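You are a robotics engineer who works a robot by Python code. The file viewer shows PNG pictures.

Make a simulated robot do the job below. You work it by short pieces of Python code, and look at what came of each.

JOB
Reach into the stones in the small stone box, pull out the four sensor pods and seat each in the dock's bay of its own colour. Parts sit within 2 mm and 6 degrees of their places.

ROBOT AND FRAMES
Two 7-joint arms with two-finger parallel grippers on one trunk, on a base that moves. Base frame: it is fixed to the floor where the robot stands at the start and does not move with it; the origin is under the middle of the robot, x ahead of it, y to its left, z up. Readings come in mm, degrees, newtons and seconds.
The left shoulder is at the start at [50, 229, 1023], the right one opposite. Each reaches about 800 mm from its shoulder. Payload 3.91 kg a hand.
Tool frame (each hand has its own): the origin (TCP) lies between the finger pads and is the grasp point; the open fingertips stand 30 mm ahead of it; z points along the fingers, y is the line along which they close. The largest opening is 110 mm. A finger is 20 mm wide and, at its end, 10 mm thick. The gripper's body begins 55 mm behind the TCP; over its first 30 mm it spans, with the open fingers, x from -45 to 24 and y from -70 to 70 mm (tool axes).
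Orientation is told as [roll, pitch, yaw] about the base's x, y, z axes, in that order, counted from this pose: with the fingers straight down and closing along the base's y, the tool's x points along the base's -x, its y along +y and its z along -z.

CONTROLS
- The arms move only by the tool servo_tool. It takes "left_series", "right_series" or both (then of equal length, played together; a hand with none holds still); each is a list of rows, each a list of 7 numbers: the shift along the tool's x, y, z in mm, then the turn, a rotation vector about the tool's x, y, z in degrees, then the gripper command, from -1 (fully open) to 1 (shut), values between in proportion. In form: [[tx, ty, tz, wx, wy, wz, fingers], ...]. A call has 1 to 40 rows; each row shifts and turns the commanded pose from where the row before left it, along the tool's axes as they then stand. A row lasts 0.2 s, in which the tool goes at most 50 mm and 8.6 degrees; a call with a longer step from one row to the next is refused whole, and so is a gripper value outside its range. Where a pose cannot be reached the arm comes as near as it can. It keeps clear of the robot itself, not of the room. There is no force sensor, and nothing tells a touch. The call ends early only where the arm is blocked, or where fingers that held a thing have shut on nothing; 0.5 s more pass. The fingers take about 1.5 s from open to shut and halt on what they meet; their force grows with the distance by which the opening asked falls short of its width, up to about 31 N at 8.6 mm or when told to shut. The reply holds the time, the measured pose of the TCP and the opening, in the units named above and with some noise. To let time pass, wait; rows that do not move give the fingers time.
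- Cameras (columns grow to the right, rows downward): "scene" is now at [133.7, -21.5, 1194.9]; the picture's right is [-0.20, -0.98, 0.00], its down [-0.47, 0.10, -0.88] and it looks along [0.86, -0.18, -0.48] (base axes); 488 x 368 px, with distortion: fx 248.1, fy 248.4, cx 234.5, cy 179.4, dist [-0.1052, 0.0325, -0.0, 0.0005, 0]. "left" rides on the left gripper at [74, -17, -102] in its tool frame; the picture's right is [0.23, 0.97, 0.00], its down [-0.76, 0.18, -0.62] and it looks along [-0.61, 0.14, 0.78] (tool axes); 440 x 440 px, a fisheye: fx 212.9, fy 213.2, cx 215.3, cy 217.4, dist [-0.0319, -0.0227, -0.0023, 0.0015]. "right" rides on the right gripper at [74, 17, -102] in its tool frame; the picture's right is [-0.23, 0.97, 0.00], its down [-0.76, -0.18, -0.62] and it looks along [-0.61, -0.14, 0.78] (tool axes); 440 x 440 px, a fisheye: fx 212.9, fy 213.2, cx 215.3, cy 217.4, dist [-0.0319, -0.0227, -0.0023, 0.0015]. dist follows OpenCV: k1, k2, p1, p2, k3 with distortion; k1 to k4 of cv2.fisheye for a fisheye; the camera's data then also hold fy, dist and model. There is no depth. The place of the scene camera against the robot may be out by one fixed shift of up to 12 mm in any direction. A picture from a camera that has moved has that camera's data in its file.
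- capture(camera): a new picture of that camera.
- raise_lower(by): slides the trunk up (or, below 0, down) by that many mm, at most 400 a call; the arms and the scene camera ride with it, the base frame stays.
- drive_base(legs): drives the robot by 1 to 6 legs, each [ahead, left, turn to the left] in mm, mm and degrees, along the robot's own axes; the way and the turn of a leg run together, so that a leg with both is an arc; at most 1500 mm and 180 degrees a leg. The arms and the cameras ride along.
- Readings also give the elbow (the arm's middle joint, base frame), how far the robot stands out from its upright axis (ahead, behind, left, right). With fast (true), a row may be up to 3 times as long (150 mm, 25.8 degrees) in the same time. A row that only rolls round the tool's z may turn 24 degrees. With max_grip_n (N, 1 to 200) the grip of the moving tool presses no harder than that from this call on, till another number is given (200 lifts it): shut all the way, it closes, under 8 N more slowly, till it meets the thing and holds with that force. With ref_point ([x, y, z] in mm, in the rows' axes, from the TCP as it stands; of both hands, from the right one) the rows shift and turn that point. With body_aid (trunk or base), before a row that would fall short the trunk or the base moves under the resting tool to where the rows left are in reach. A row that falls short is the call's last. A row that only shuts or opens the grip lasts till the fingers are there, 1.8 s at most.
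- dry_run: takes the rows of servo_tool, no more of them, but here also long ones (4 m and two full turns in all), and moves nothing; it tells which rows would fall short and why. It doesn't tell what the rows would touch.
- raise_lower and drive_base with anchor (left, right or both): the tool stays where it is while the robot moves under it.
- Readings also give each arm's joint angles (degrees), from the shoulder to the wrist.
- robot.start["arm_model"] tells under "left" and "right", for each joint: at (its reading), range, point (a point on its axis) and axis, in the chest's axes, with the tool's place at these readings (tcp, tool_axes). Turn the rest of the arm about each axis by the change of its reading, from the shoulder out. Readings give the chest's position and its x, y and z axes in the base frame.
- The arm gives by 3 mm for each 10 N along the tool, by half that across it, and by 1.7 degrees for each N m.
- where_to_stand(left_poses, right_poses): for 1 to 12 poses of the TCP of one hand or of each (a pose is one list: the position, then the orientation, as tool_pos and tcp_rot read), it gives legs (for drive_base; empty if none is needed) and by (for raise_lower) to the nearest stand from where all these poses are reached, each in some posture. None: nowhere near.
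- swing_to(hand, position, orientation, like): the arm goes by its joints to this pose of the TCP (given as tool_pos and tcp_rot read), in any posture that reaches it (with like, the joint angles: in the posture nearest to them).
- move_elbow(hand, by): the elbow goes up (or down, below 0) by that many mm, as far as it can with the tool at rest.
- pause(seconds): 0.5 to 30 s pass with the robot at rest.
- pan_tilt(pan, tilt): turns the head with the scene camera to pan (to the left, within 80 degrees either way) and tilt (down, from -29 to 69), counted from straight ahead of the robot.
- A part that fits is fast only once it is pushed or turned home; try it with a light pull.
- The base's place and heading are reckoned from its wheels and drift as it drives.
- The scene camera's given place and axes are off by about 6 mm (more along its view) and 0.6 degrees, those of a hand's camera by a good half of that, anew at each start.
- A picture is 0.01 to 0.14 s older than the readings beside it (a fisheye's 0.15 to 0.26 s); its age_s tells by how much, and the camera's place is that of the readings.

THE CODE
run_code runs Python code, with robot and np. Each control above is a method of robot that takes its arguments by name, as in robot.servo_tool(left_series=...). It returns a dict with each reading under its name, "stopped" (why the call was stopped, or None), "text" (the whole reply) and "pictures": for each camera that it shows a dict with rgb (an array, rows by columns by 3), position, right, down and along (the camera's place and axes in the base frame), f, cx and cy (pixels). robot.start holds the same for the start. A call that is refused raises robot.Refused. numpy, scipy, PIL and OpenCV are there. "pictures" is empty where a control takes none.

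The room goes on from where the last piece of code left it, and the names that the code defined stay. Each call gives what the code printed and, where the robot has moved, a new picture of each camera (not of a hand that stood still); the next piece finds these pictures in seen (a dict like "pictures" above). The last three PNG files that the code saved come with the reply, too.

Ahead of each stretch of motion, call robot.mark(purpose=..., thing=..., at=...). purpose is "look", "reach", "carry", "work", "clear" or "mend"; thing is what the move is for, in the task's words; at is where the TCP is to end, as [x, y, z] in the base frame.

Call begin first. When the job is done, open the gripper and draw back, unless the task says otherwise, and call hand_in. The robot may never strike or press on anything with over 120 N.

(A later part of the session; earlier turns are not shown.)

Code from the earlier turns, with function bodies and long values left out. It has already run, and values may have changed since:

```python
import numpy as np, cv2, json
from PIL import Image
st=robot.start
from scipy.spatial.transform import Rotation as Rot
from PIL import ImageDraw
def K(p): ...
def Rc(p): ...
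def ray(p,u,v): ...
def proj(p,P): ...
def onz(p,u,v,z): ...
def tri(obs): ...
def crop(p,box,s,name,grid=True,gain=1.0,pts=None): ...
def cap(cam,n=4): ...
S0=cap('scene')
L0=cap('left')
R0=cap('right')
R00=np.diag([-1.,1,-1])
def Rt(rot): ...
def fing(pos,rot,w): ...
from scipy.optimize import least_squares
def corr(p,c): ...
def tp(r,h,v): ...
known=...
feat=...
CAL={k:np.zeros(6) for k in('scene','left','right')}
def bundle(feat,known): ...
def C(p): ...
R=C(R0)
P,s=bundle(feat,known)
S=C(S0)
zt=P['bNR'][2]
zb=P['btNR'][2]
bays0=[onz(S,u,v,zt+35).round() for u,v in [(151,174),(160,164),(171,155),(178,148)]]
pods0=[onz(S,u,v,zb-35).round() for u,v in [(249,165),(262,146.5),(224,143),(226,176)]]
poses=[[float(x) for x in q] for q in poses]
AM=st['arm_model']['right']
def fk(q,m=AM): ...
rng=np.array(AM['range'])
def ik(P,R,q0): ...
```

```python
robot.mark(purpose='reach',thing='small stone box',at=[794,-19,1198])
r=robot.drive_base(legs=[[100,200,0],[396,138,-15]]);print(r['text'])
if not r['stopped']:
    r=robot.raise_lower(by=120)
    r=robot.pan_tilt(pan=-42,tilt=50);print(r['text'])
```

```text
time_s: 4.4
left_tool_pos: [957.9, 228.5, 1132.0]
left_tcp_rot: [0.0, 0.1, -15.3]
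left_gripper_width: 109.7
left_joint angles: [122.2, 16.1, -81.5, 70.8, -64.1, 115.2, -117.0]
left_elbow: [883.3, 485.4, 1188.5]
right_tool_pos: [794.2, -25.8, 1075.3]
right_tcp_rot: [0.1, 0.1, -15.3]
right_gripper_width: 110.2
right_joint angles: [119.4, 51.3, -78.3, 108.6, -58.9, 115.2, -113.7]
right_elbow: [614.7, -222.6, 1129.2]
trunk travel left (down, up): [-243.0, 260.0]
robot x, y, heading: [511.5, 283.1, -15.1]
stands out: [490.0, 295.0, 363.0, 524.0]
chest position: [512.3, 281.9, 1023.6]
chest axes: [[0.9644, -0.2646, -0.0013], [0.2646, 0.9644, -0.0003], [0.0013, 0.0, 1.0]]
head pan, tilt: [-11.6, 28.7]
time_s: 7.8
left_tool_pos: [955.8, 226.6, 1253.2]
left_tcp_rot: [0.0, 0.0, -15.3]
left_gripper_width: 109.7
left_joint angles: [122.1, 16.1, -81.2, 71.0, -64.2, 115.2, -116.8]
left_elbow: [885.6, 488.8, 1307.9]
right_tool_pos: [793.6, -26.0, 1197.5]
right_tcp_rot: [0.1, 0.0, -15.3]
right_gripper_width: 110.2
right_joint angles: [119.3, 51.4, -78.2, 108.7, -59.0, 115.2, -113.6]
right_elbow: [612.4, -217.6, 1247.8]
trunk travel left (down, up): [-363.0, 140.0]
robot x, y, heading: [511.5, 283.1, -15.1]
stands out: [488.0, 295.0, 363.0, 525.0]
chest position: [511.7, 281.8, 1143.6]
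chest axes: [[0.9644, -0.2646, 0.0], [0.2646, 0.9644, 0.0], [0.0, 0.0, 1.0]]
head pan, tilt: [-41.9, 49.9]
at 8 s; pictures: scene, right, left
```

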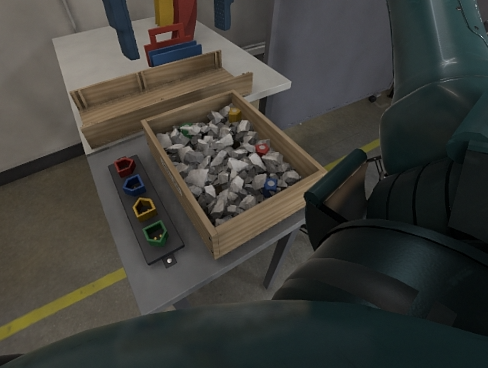

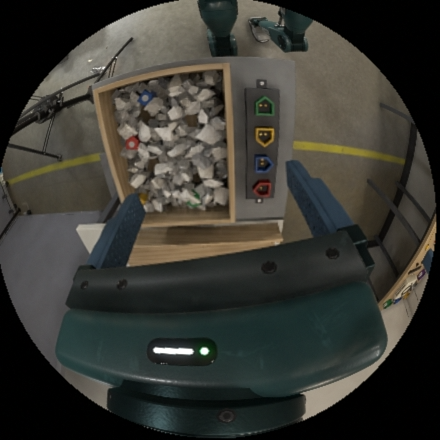

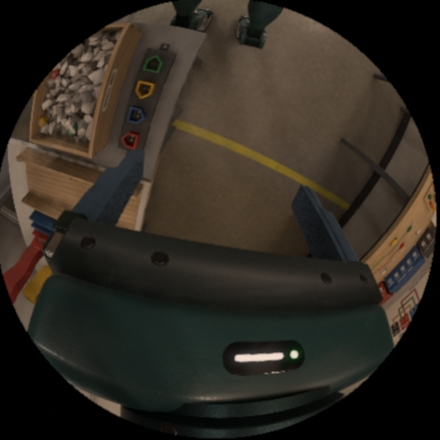

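```python
def cap(cam,n=6):
    rs=[robot.capture(camera=cam) for i in range(n)];ps=[q['pictures'][cam] for q in rs]
    p=dict(ps[-1]); p['rgb']=np.mean([q['rgb'].astype(float) for q in ps],0).round().astype(np.uint8)
    for k in ['position','right','down','along']: p[k]=np.mean([q[k] for q in ps],0)
    p['cam']=cam; p['r']={k:v for k,v in rs[-1].items() if k!='pictures'}
    return p
r1=r
S1=cap('scene');L1=cap('left');R1=cap('right')
print(R1['r'],R1['position'])
crop(S1,(95,85,335,285),6,'a.png',gain=1.5)
crop(L1,(20,15,200,175),7,'b.png',gain=1.5)
crop(R1,(85,55,295,235),7,'c.png',gain=1.3)
```

```text
{'stopped': None, 'text': 'taken', 'taken': ''} [ 725.2   10.5 1297.6]
at 8 s; pictures: a.png, b.png, c.png
```

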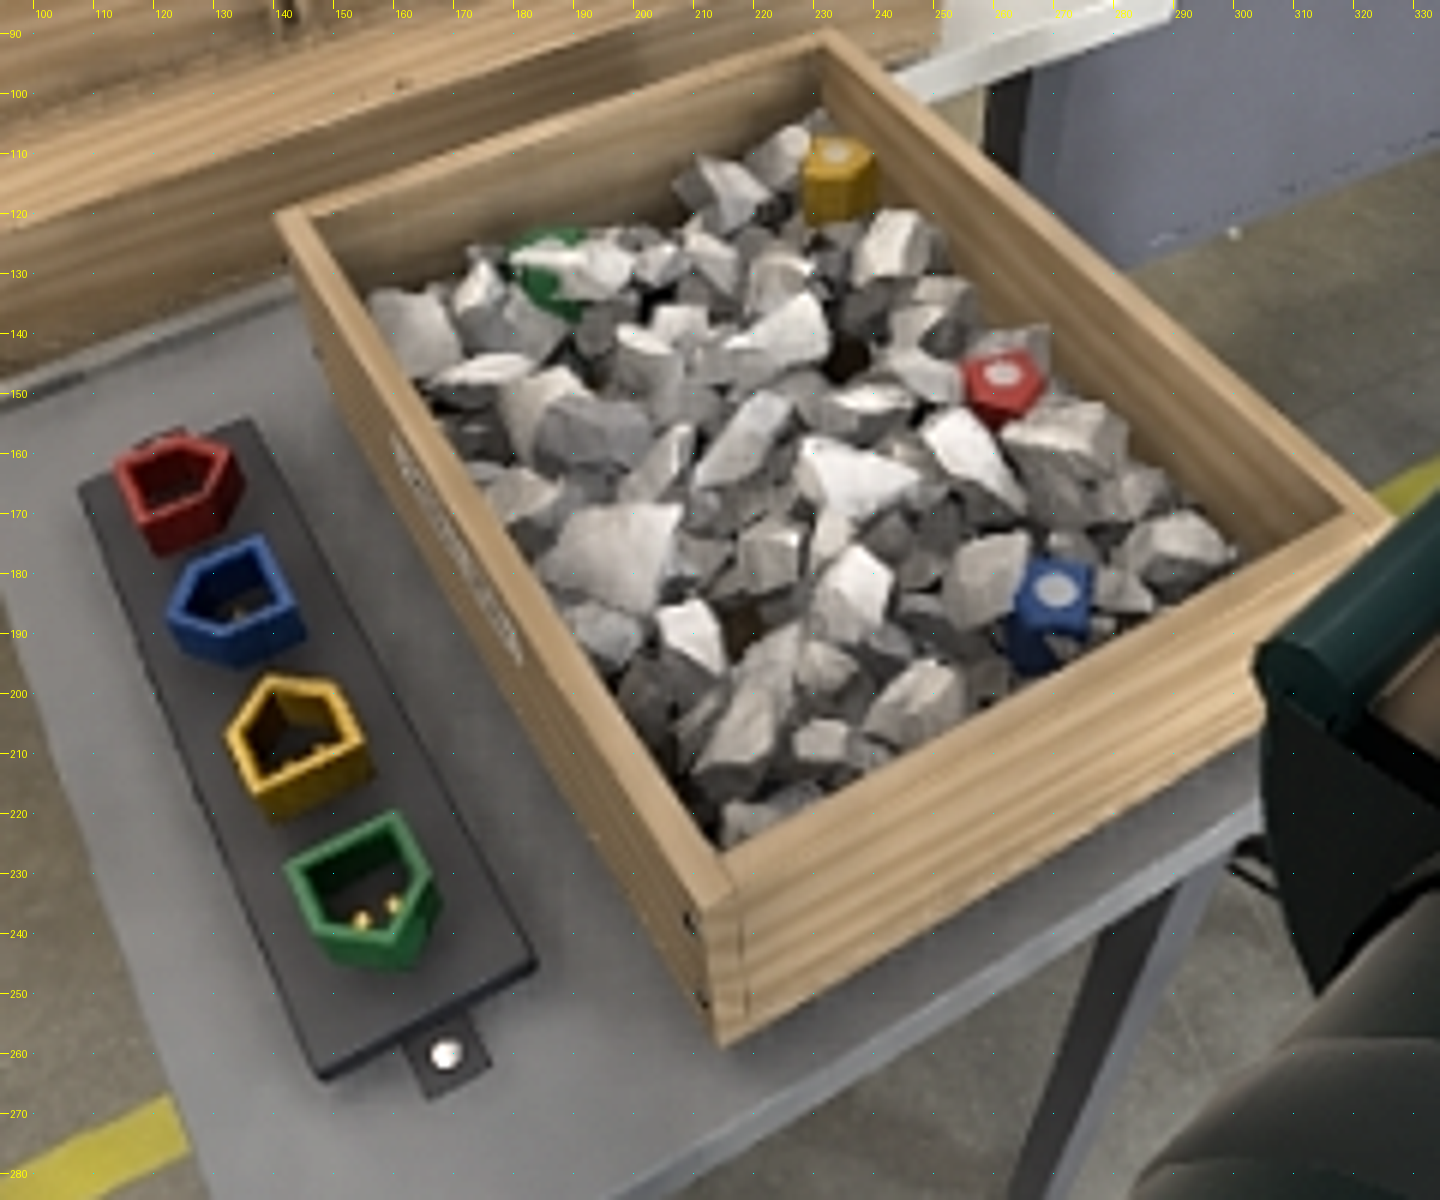

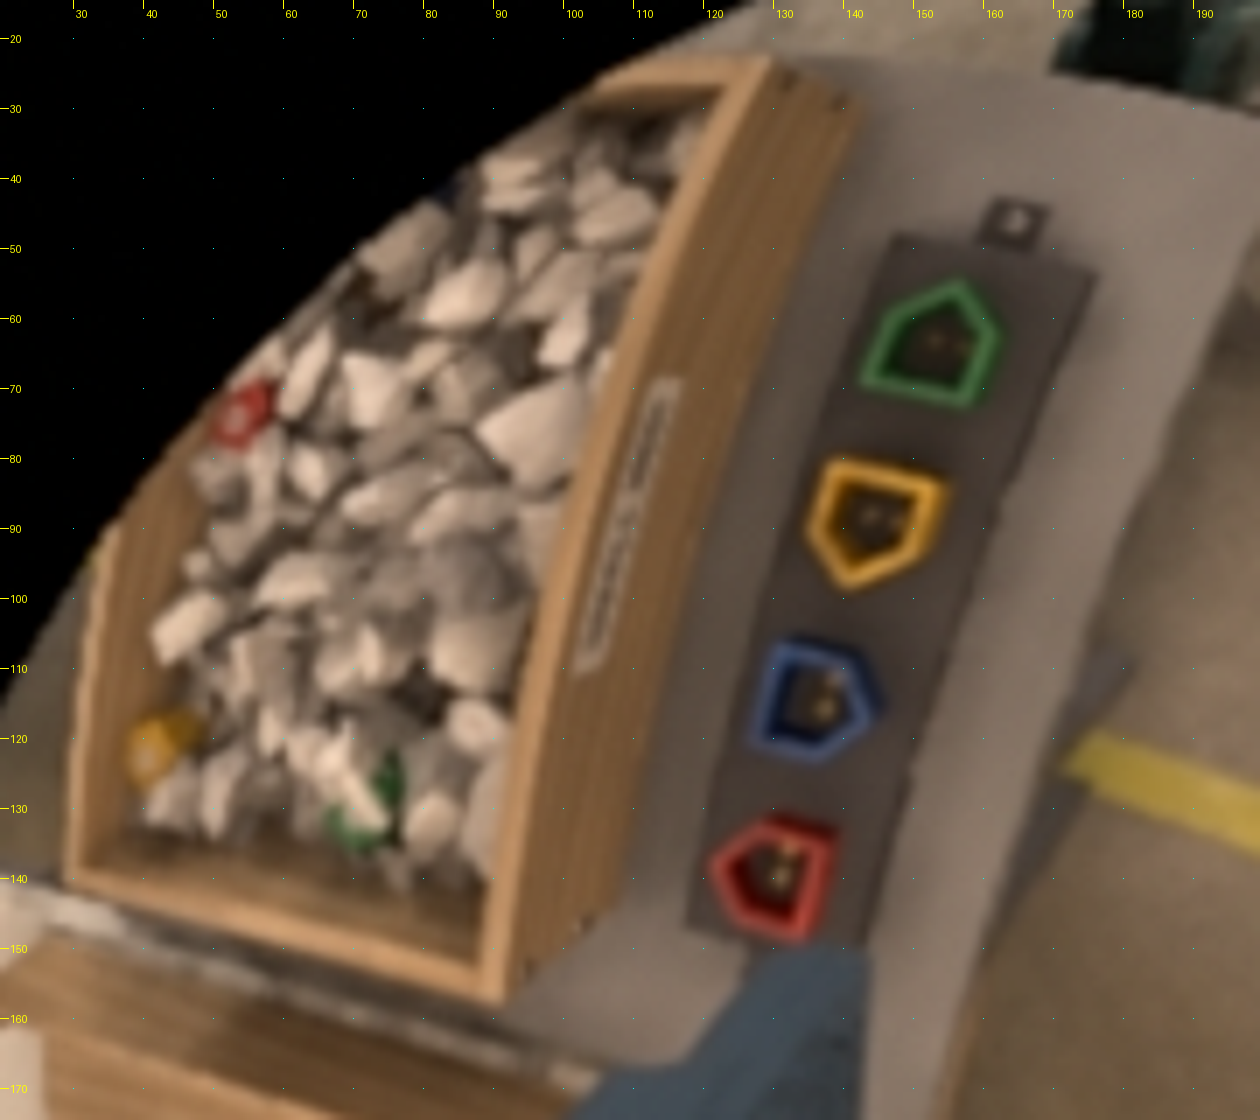

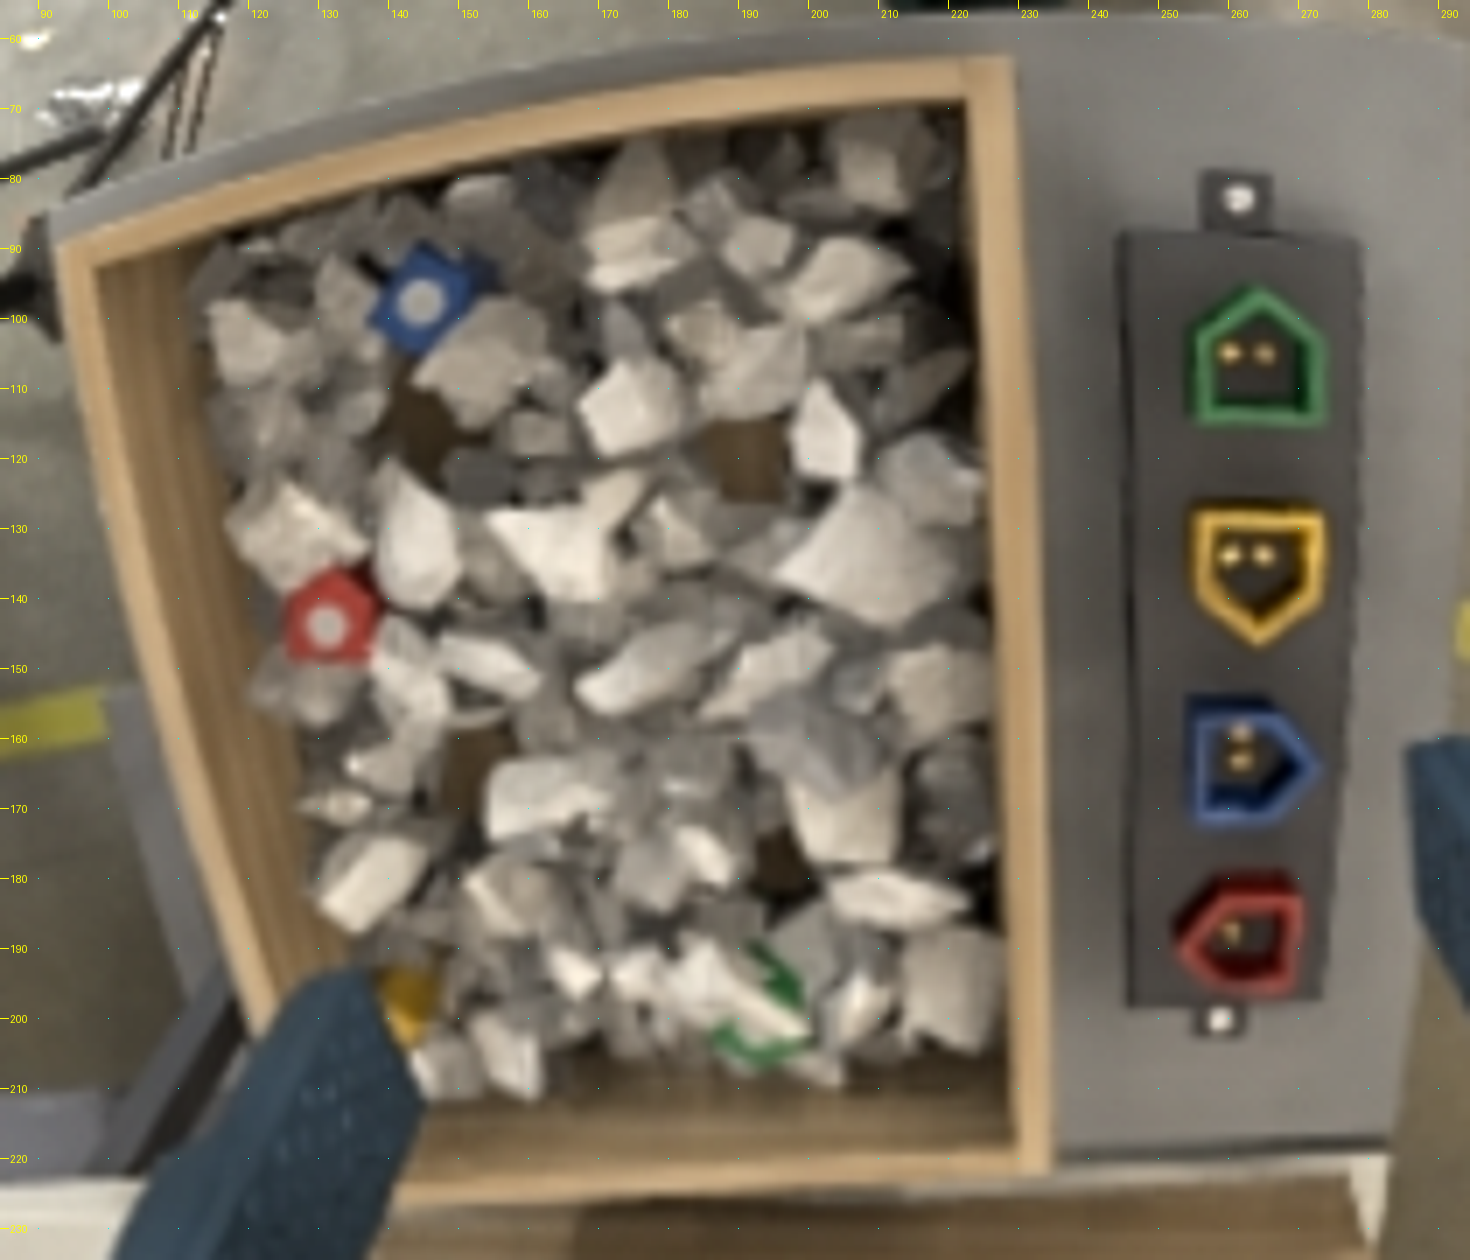

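```python
def px(box,s,x,y): return (box[0]+x/s-.5,box[1]+y/s-.5)
a=lambda x,y:(S1,*px((95,85),6,x,y)); b=lambda x,y:(L1,*px((20,15),7,x,y)); c=lambda x,y:(R1,*px((85,55),7,x,y))
feat1={'screwN':[a(446,1054),b(1017,221),c(1239,198)],
'gp1':[a(362,920),b(964,346),c(1265,354)],'gp2':[a(394,904),b(936,341),c(1230,353)],
'yp1':[b(901,521),c(1264,555)],'yp2':[b(874,515),c(1229,555)],
'plNL':[a(322,1072),b(1099,271),c(1363,238)],'plNR':[a(537,960),b(894,234),c(1120,232)],'plFL':[a(77,488),c(1322,998)],'plFR':[a(249,418),b(686,927),c(1129,1006)],
'biNL':[a(722,853),b(734,87),c(966,100)],'biNR':[a(1346,510),c(94,267)],'biFL':[a(305,217),b(483,972),c(1016,1147)],'biFR':[a(820,48),b(84,869)],
'boFL':[a(272,214),b(504,1004),c(1052,1173)],
'red':[a(1002,373),b(237,417),c(326,624)],'blue':[a(1056,590),c(421,303)],'yellow':[a(837,153),b(147,757)],
'gtip':[a(391,941),b(957,286),c(1259,293)],'ytip':[a(272,679),b(850,582),c(1259,637)],'btip':[a(172,615),b(876,712),c(1316,767)],'rtip':[a(229,455),b(714,866),c(1180,945)]}
feat.update(feat1)
P,s=bundle(feat,known)
for k in feat1: print(k,P[k].round(1),[(proj(C(p),P[k])-[u,v]).round(1) for p,u,v in feat[k]])
def mont(items,name,hw=16,s=12,gain=1.4,ncol=4):
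    ims=[]
    for it in items:
        p,X=it[:2];u,v=proj(C(p),X).round().astype(int)
        ims.append(crop(p,(u-hw,v-hw,u+hw,v+hw),s,'/tmp/t.png',gain=gain,pts=proj(C(p),it[2]) if len(it)>2 else None))
    W=2*hw*s;M=Image.new('RGB',(W*min(ncol,len(ims)),W*((len(ims)-1)//ncol+1)))
    for i,im in enumerate(ims): M.paste(im,(W*(i%ncol),W*(i//ncol)))
    M.save(name)
P['green']=onz(C(R1),193,202,P['red'][2]);print(P['green'])
mont([(p,P[k]) for p in(S1,R1,L1) for k in('blue','red','yellow','green')],'a.png',s=11)
```

```text
scene [ 6.46 -1.01  4.97 -0.72  0.84 -0.63]
left [-3.94  2.99 11.6  -0.18 -0.43 -0.07]
right [ 4.12 -0.11  0.19 -0.16  0.26  0.03]
rms 0.61 max 2.6
screwN [785.7 103.4 797.9] [array([ 0.3, -0.1]), array([0.1, 0.2]), array([ 0.3, -0.1])]
gp1 [837.   85.3 809.7] [array([ 0.3, -0.5]), array([0.6, 0.2]), array([ 0.1, -0.3])]
gp2 [832.4  74.7 808.8] [array([ 0.3, -0.4]), array([0.4, 0.1]), array([ 0.1, -0.2])]
yp1 [902.2  55.1 811.4] [array([-0.1,  0.1]), array([ 0. , -0.1])]
yp2 [897.9  44.2 808.9] [array([-0.1,  0.2]), array([ 0. , -0.2])]
plNL [812.7 133.1 805.6] [array([-0.3, -0. ]), array([ 0.1, -0.2]), array([-0.5,  0.1])]
plNR [781.   60.9 801.4] [array([ 0.3, -0.4]), array([ 1. , -0.1]), array([0.1, 0. ])]
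plFL [1085.3    8.4  807.3] [array([0., 0.]), array([0., 0.])]
plFR [1052.4  -63.4  807.8] [array([0.2, 0. ]), array([ 0.1, -0. ]), array([0.1, 0.1])]
biNL [719.1  33.7 895.8] [array([-0.4,  0.3]), array([-0.5,  0.1]), array([-0.2, -0.2])]
biNR [ 615.  -192.3  896.8] [array([-0.3,  0.1]), array([-0.3, -0.1])]
biFL [1025.8 -105.2  901.6] [array([0.4, 0.4]), array([-0.3,  0. ]), array([0.6, 0.3])]
biFR [ 925.  -333.2  897.3] [array([-0.1,  0.1]), array([-0.2,  0. ])]
boFL [1040.6  -99.6  901.5] [array([0.1, 0.1]), array([-0.3,  0.2]), array([ 0.2, -0.2])]
red [ 757.4 -208.6  874.1] [array([ 0., -0.]), array([-0. ,  0.2]), array([ 0. , -0.2])]
blue [ 690.4 -126.1  869.6] [array([-0.1,  0. ]), array([-0.1, -0. ])]
yellow [ 890.5 -294.8  873.9] [array([-0.1,  0.2]), array([-0.4,  0. ])]
gtip [813.7  89.6 828. ] [array([ 0.4, -0.5]), array([0.8, 0.1]), array([ 0.2, -0.1])]
ytip [921.   39.9 831.1] [array([-0.2,  0. ]), array([-0.1,  0. ]), array([-0.2, -0.1])]
btip [973.5  41.1 832.3] [array([-0. ,  0.2]), array([-0.9,  0.6]), array([ 0.2, -0.5])]
rtip [1022.4  -32.4  829. ] [array([ 0.2, -0.2]), array([ 0.5, -0.2]), array([0. , 0.2])]
[ 957.19597205 -170.03191903  874.05210594]
at 8 s; pictures: t.png, a.png
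```

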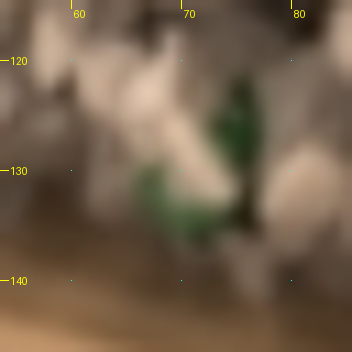

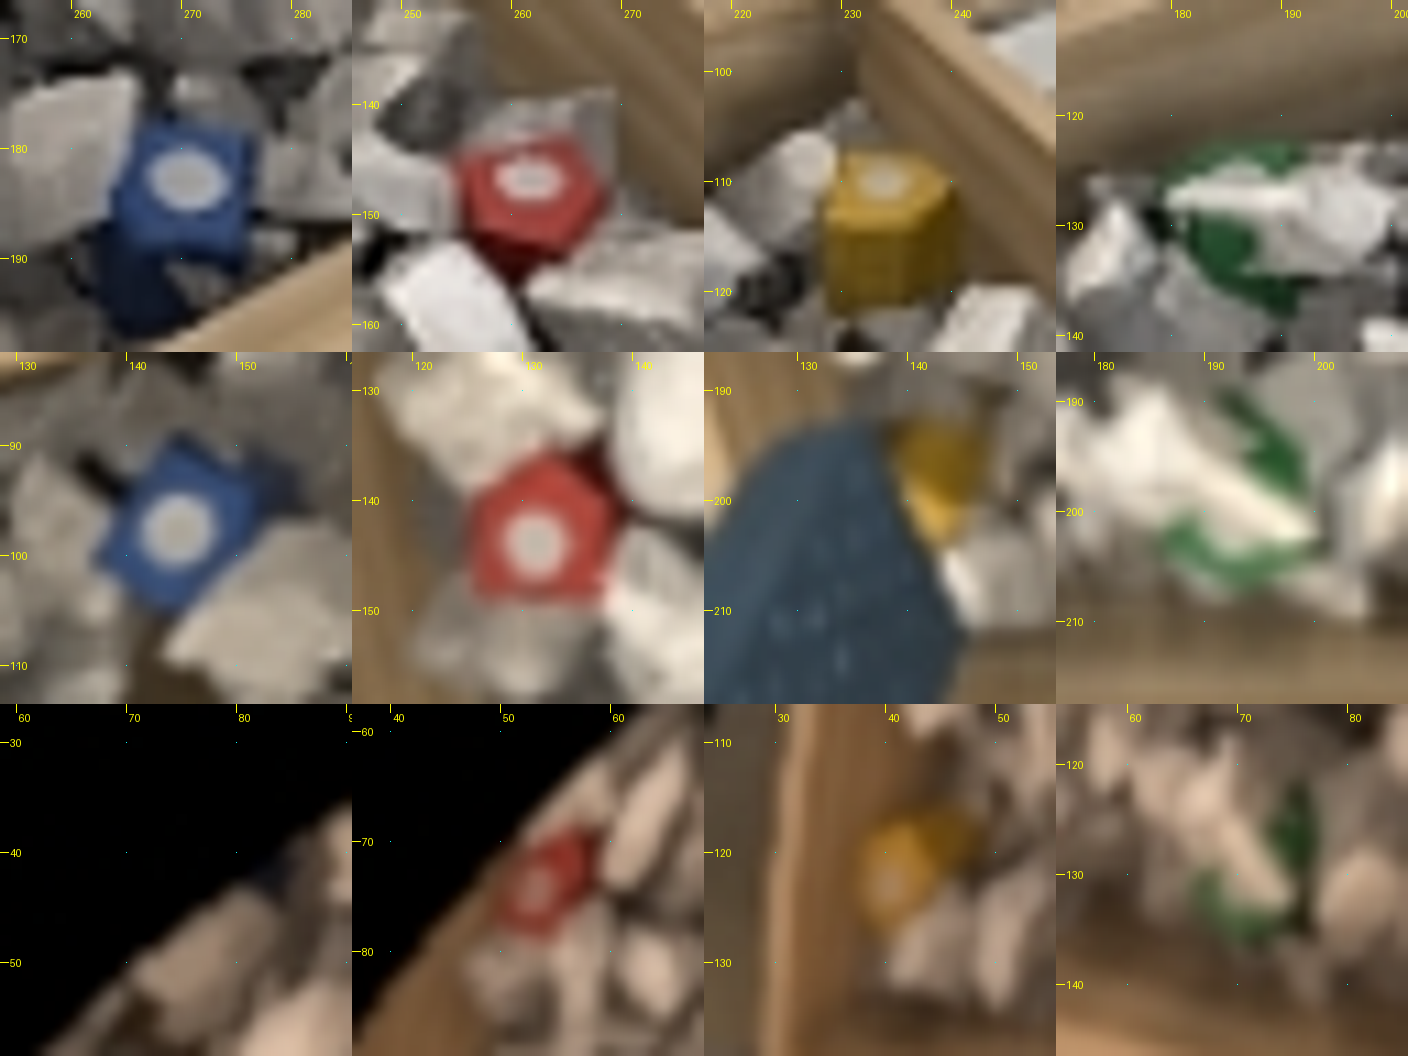

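```python
import io
def crop(p,box,s,name,grid=True,gain=1.0,pts=None,_old=crop):
    b=io.BytesIO();b.name='x.png'
    return _old(p,box,s,b if name=='/tmp/t.png' else name,grid,gain,pts)
S0['cam']='scene0';CAL['scene0']=CAL['scene'].copy()
levels=[['tNR','tNL','bNR','bNL'],['gp1','gp2','yp1','yp2'],['plNL','plNR','plFL','plFR'],['biNL','biNR','biFL','biFR','boFL','btNR'],['gtip','ytip','btip','rtip']]
def bundle(feat,known,verbose=True):
    cams=list(CAL);n0=6*len(cams)
    names=list(feat);x0=np.r_[np.concatenate([CAL[c] for c in cams]),np.concatenate([tri([(C(p),u,v) for p,u,v in feat[n]])[0] for n in names])]
    def f(x):
        Cc=dict(zip(cams,x[:n0].reshape(-1,6)));X=dict(zip(names,x[n0:].reshape(-1,3)));r=[];cache={}
        def g(p):
            if id(p) not in cache: cache[id(p)]=corr(p,Cc[p['cam']])
            return cache[id(p)]
        for p,P,u,v in known: r+=list((proj(g(p),P)-[u,v])/0.6)
        for n in names:
            for p,u,v in feat[n]: r+=list((proj(g(p),X[n])-[u,v])/(0.7 if any(p is q for q in(S0,L0,R0)) else 0.35))
        for L in levels:
            z=np.array([X[n][2] for n in L if n in X]);r+=list((z-z.mean())/0.3)
        for c in cams: r+=list(Cc[c]/([9,9,12,.6,.6,.6] if c[0]=='s' else [4,4,7,.35,.35,.35]))
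        r+=list((Cc['scene'][3:]-Cc['scene0'][3:])/0.15)
        return np.array(r)
    s=least_squares(f,x0,loss='soft_l1',max_nfev=25)
    for k,c in zip(cams,s.x[:n0].reshape(-1,6)): CAL[k]=c;print(k,c.round(2))
    print('rms',np.sqrt(np.mean(s.fun**2)).round(2),'max',np.abs(s.fun).max().round(1))
    return dict(zip(names,s.x[n0:].reshape(-1,3))),s
P,s=bundle(feat,known)
for k in P: print(k,P[k].round(1))
def ortho(p,c,hw,s,gain=1.3,polys=(),step=10):
    # top-down view at height c[2]; picture up = +x, picture left = +y
    n=int(2*hw*s);g=(np.arange(n)+.5)/s-hw
    X=np.stack([c[0]-g[:,None]+0*g[None],c[1]-g[None]+0*g[:,None],np.full((n,n),c[2])],-1)
    uv=proj(C(p),X).astype(np.float32)
    im=cv2.remap(p['rgb'],uv[...,0],uv[...,1],cv2.INTER_CUBIC)
    im=Image.fromarray(np.clip(im*gain,0,255).astype(np.uint8));d=ImageDraw.Draw(im)
    T=lambda x,y:((c[1]-y+hw)*s,(c[0]-x+hw)*s)
    xs=range(int(np.ceil((c[0]-hw)/step))*step,int(c[0]+hw),step);ys=range(int(np.ceil((c[1]-hw)/step))*step,int(c[1]+hw),step)
    for x in xs:
        d.text((1,T(x,0)[1]-5),str(x),fill='yellow')
        for y in ys: d.point(T(x,y),fill='cyan')
    for y in ys: d.text((T(0,y)[0]-10,1),str(y),fill='yellow')
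    for pl in polys: d.line([T(q[0],q[1]) for q in list(pl)+[pl[0]]],fill='magenta')
    return im
def sheet(ims,name,ncol=2):
    W,H=ims[0].size;M=Image.new('RGB',(W*min(ncol,len(ims)),H*((len(ims)-1)//ncol+1)))
    for i,im in enumerate(ims): M.paste(im,(W*(i%ncol),H*(i//ncol)))
    M.save(name)
P['green']=onz(C(R1),193,202,P['red'][2]);print(P['green'])
sheet([ortho(p,P[k],44,4) for p in(S1,R1,L1) for k in('blue','red','yellow','green')],'a.png',4)
ortho(R1,[850,-110,865],260,2.2,step=50).save('b.png')
```

```text
scene [ 6.07 -3.06  9.82 -0.73  0.77 -0.86]
left [-3.95  3.29 11.77 -0.1  -0.4  -0.26]
right [ 4.17 -0.46  0.99 -0.24  0.27 -0.07]
scene0 [ 7.19 -1.01  3.79 -0.76  0.71 -0.86]
rms 0.73 max 2.7
tNR [ 551.1 -246.5  798.7]
tNL [757.1 204.3 798.7]
bNR [ 600.7 -195.   798.7]
bNL [711.8  48.9 798.7]
btNR [ 603.3 -196.9  900.4]
screw [772.9  99.  810.1]
trip [ 790.4 -496.8   25.6]
foot [ 733.2 -834.1   96.1]
screwN [785.8 101.7 800.9]
gp1 [836.9  83.9 811.4]
gp2 [832.2  73.4 811.4]
yp1 [902.4  54.3 811.4]
yp2 [897.6  43.6 811.4]
plNL [812.9 131.3 807.3]
plNR [780.8  59.6 807.2]
plFL [1085.1    7.6  807.3]
plFR [1053.1  -64.1  807.3]
biNL [719.8  33.  900.4]
biNR [ 617.8 -190.6  900.4]
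biFL [1027.  -106.1  900.4]
biFR [ 925.6 -329.8  900.4]
boFL [1041.7 -100.3  900.4]
red [ 758.6 -207.6  876.8]
blue [ 691.9 -125.2  873.6]
yellow [ 892.1 -294.2  874.9]
gtip [813.5  88.1 831.3]
ytip [921.2  38.8 831.4]
btip [974.3  39.8 831.4]
rtip [1021.2  -32.4  831.3]
[ 956.34795077 -169.07130273  876.75968909]
at 8 s; pictures: a.png, b.png
```

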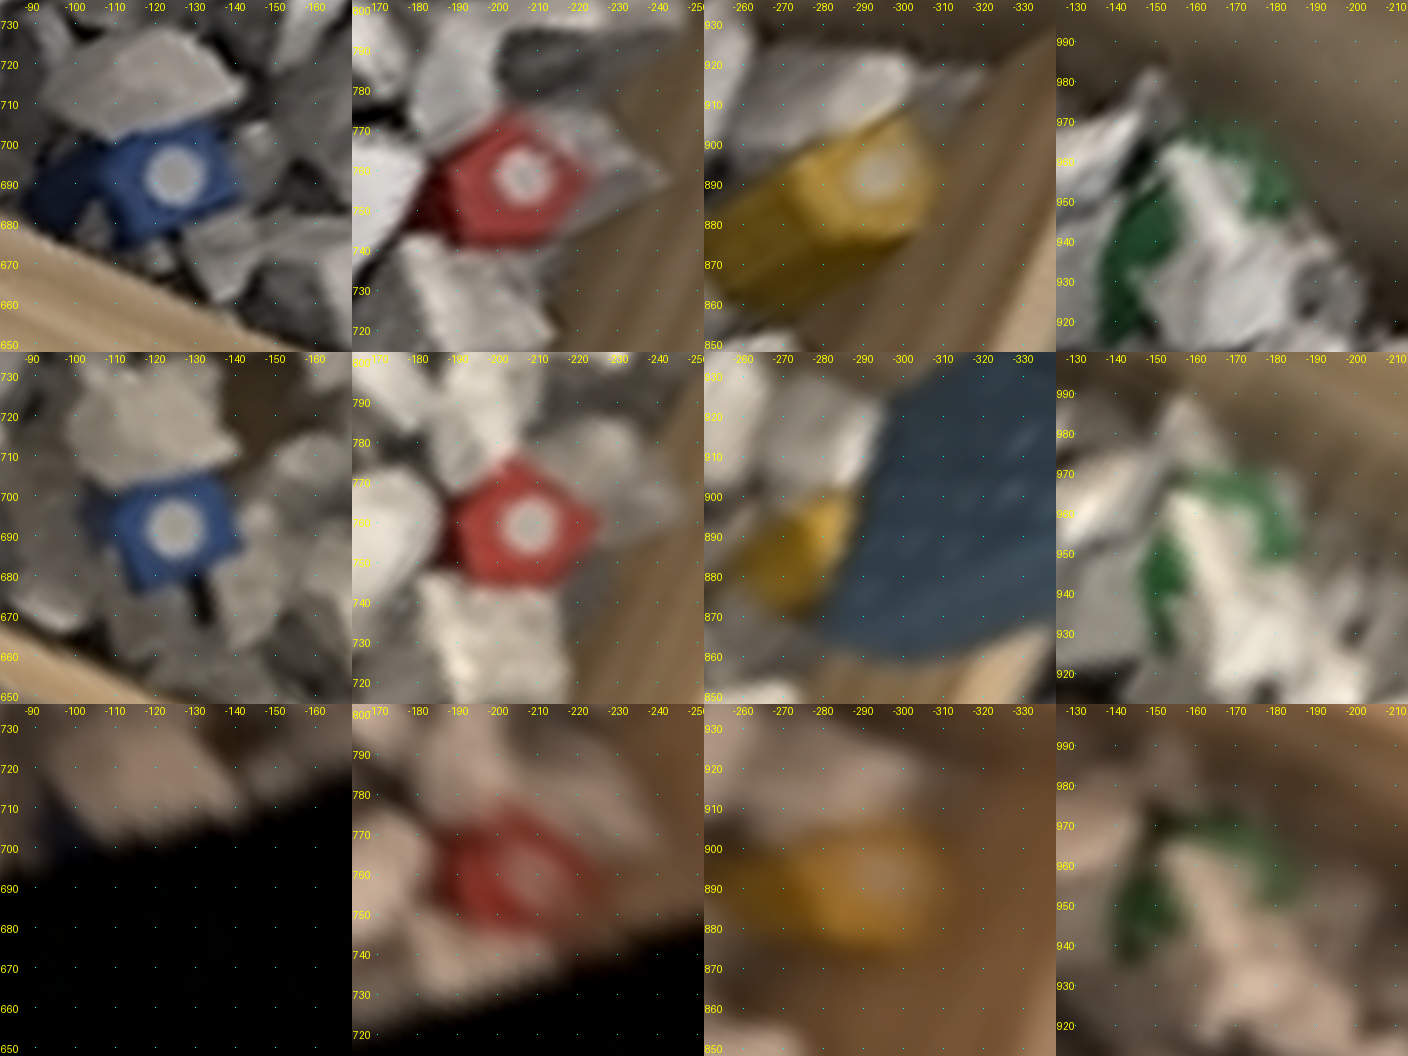

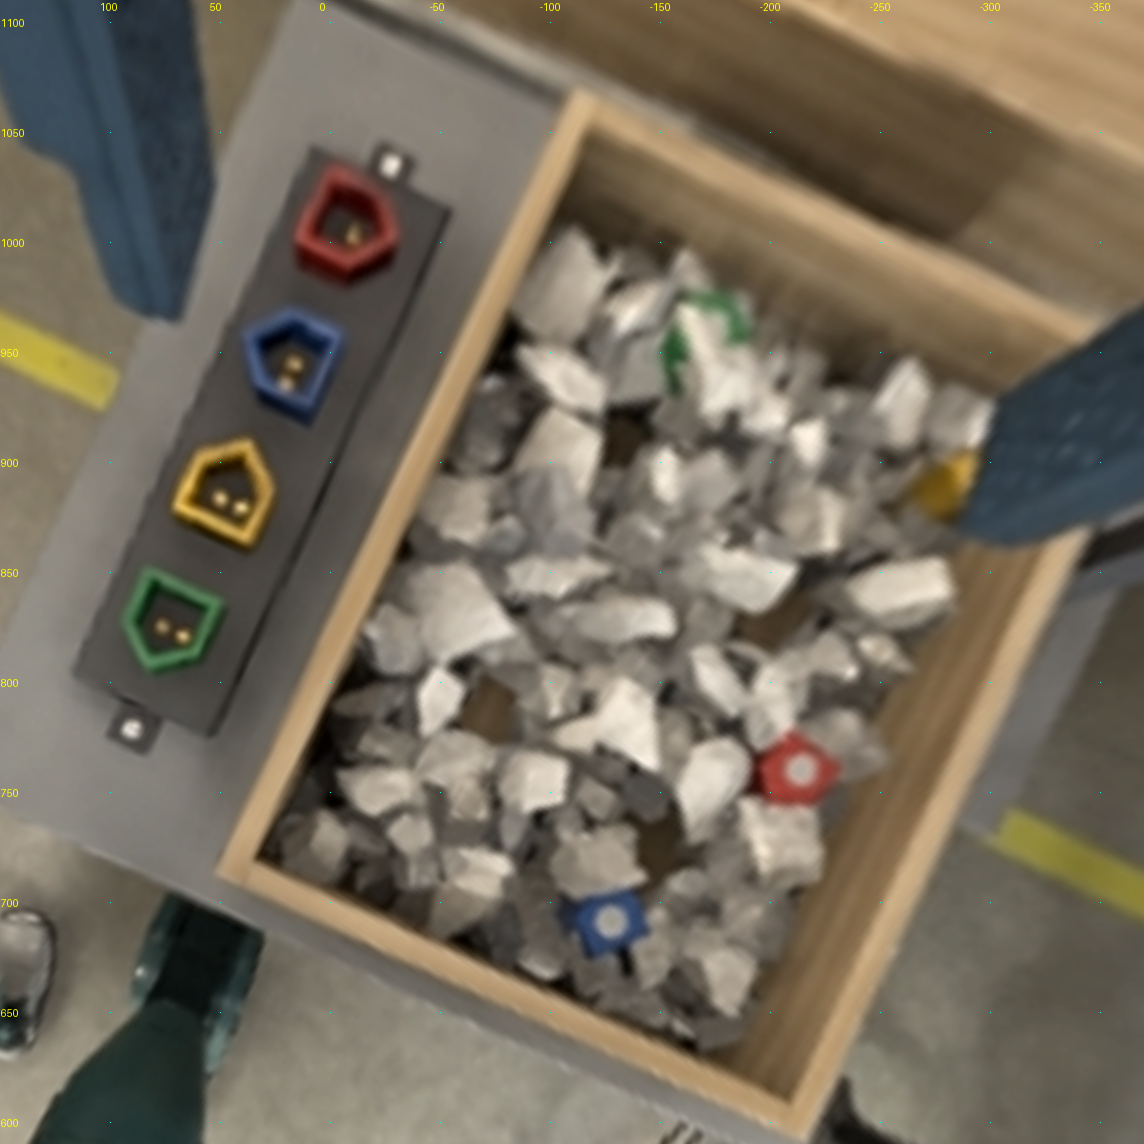

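```python
def dirv(a): return np.array([np.cos(np.radians(a)),np.sin(np.radians(a)),0])
def house(c,h,w=14,b=13,sh=5,t=17):
    f=dirv(h);l=dirv(h+90)
    return np.array([np.array(c)+f*x+l*y for x,y in [(-b,w),(sh,w),(t,0),(sh,-w),(-b,-w)]])
BH={'green':155.5,'yellow':-24.5,'blue':65.5,'red':-114.5}
BC={k:P[k[0]+'tip']-21*dirv(BH[k]) for k in BH};print(BC)
sheet([ortho(p,BC[k],35,5,gain=1.7,polys=[house(BC[k],BH[k])]) for p in(S1,R1,L1) for k in BH],'a.png',4)
sheet([ortho(p,P[k],30,10,gain=1.7) for p in(S1,R1) for k in('blue','red')],'b.png',2)
```

```text
{'green': array([832.59724848,  79.435992  , 831.34063463]), 'yellow': array([902.06049582,  47.51062953, 831.38130021]), 'blue': array([965.60123838,  20.71085208, 831.38354255]), 'red': array([1029.89210226,  -13.32233309,  831.32968901])}
at 8 s; pictures: a.png, b.png
```

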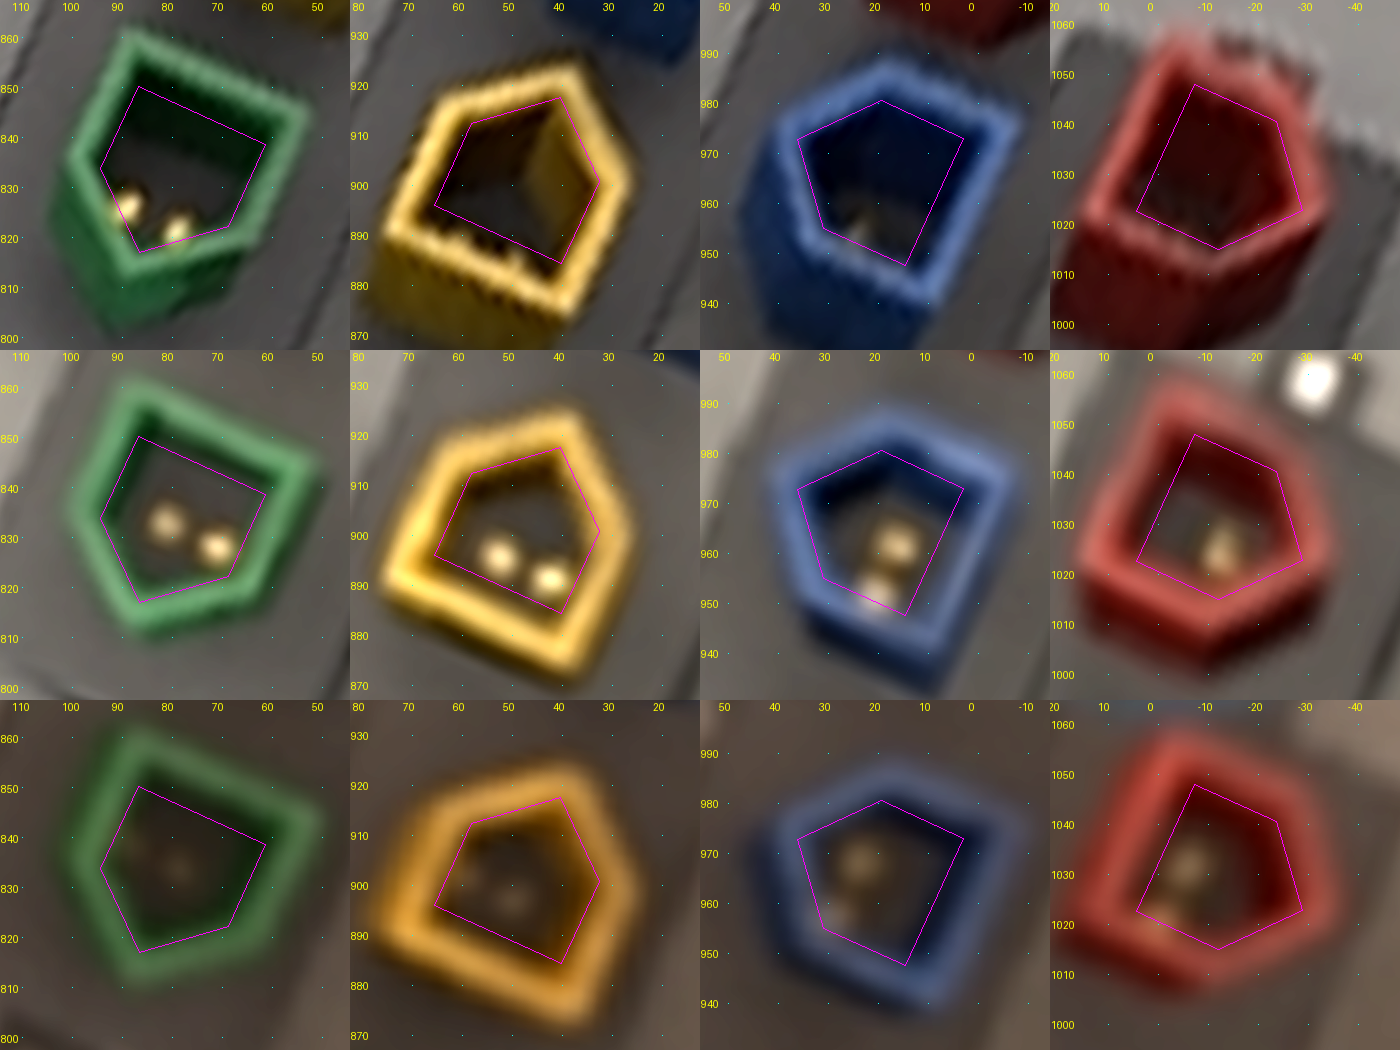

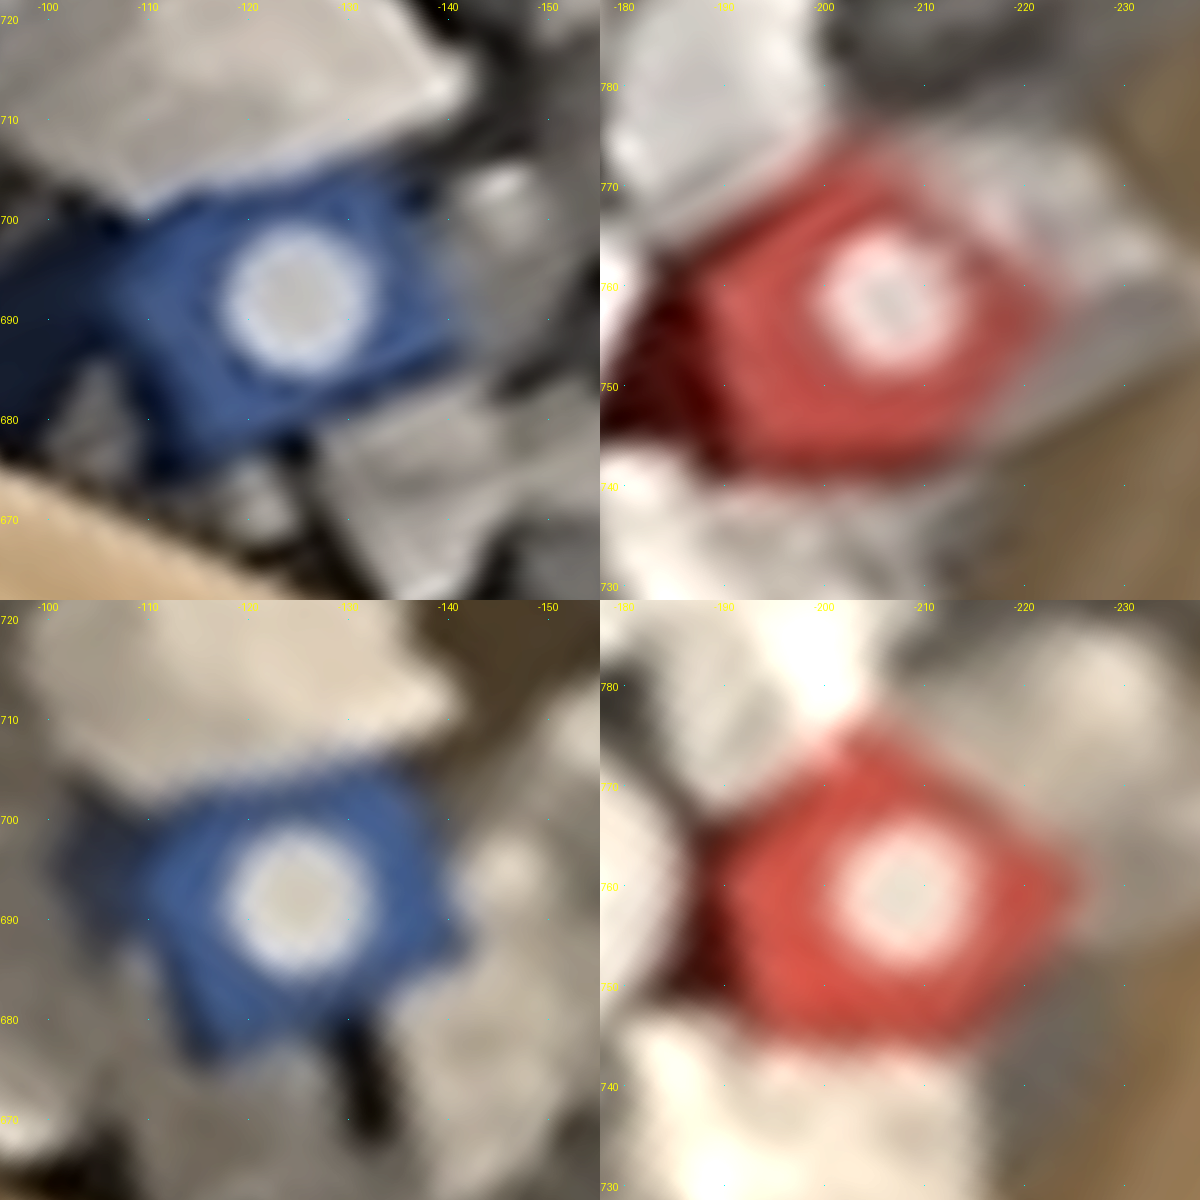

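```python
from scipy.spatial.transform import Slerp
cur={'r':r1,'w':110.};LOG=[]
def gcmd(w): return float(np.clip(1-w/55.,-1,1))
def pose():
    r=cur['r'];rot=np.array(r['right_tcp_rot'],float)
    if rot[2]>40: rot[2]-=360
    return np.array(r['right_tool_pos'],float),rot
def plan(wps,w=None,vmax=40,wmax=8.0,start=None,blend=True):
    # wps: list of (pos, rot); returns rows along a smoothed path
    p0,e0=start if start is not None else pose()
    X=np.array([np.r_[p0,e0]]+[np.r_[q[0],q[1]] for q in wps],float)
    vm=[q[2] if len(q)>2 else vmax for q in wps]
    d=np.array([max(np.linalg.norm(X[i+1,:3]-X[i,:3])/vm[i],np.linalg.norm(X[i+1,3:]-X[i,3:])/wmax,1e-6) for i in range(len(wps))])
    T=np.r_[0,np.cumsum(d)];n=max(1,int(np.ceil(T[-1])));t=np.linspace(0,T[-1],n+1)
    Y=np.stack([np.interp(t,T,X[:,k]) for k in range(6)],1)
    if blend and n>2:
        Z=np.r_[Y[:1],Y,Y[-1:]];Y=(Z[1:]+Z[:-1])/2
    rows=[];w1=cur['w'] if w is None else w
    for i in range(len(Y)-1):
        A=Rt(Y[i,3:]);B=Rt(Y[i+1,3:])
        rows.append([*map(float,A.T@(Y[i+1,:3]-Y[i,:3])),*map(float,np.degrees(Rot.from_matrix(A.T@B).as_rotvec())),gcmd(w1)])
    return rows
def show(r):
    print('t',r['time_s'],'stop',r['stopped'],'pos',r['right_tool_pos'],'rot',r['right_tcp_rot'],'w',r['right_gripper_width'],'q',r['right_joint angles'],'elb',r['right_elbow'],'chest',r['chest position'])
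def run(rows,**kw):
    r=robot.servo_tool(right_series=rows,**kw);cur['r']=r;cur['w']=(1-rows[-1][6])*55;LOG.append({k:v for k,v in r.items() if k!='pictures'});show(r);return r
def go(wps,w=None,vmax=40,start=None,**kw): return run(plan(wps,w,vmax,start=start),**kw)
CT=np.array([[-0.2276,0.9737,0],[-0.7622,-0.1782,-0.6223],[-0.606,-0.1416,0.7828]]).T
CT=Rot.from_matrix(CT).as_matrix();cT=np.array([74.,17,-102])
def camtool(p):
    R=Rc(p)@CT.T;pos=p['position']-R@cT;e=Rot.from_matrix(R@R00.T).as_euler('xyz',degrees=True)
    if e[2]>40:e[2]-=360
    return pos,e
print(camtool(R0),camtool(R1))
rows=plan([([765,-100,1050],[0,0,-90]),([692,-125,945],[0,0,-157])],w=44)
print(len(rows),robot.dry_run(right_series=rows)['text'])
```

```text
(array([ 351.55066716, -220.8579921 , 1076.06012323]), array([ 0.02649292,  0.02565258, -0.00142787])) (array([ 791.88002622,  -25.52547388, 1195.49848661]), array([ -0.06310972,   0.09366785, -15.32970212]))
19 every row is in reach
at 8 s; pictures: scene
```

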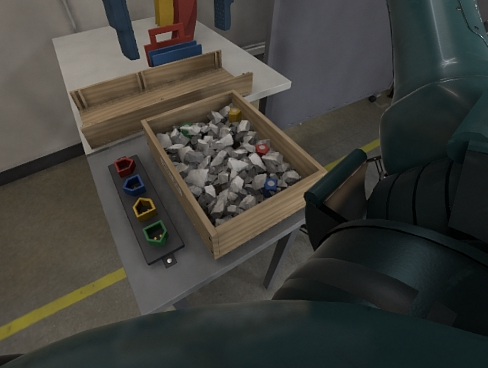

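```python
robot.mark(purpose='reach',thing='blue sensor pod',at=[692,-125,935])
r=go([([760,-90,1030],[0,0,-95])],w=44)
R2=cap('right');S2=cap('scene');R2['r']=S2['r']=LOG[-1];print(camtool(R2))
r=go([([692,-125,935],[0,0,-157])],w=44)
R3=cap('right');S3=cap('scene');R3['r']=S3['r']=LOG[-1];print(camtool(R3))
L3=cap('left')
crop(R2,(100,0,420,270),4,'a.png',gain=1.2)
crop(R3,(40,0,400,280),4,'b.png',gain=1.2)
```

```text
t 10.4 stop None pos [760.5, -90.9, 1027.7] rot [-0.2, 0.0, -95.3] w 43.8 q [117.5, 73.7, -104.2, 127.7, -76.4, 95.2, -46.4] elb [517.2, -262.8, 1186.4] chest [513.2, 282.1, 1142.8]
(array([ 760.99544914,  -89.80111315, 1027.91796084]), array([-1.80047119e-01, -4.84681430e-02, -9.52318007e+01]))
t 12.7 stop None pos [691.8, -124.8, 936.0] rot [0.0, 0.1, -156.6] w 43.8 q [105.9, 93.2, -109.3, 137.7, -93.3, 88.3, 6.1] elb [421.3, -254.8, 1136.8] chest [513.3, 282.0, 1142.8]
(array([ 692.44174924, -123.39744311,  936.20697494]), array([ 1.26127229e-01,  1.70961709e-02, -1.56700342e+02]))
at 14 s; pictures: scene, right, a.png, b.png
```

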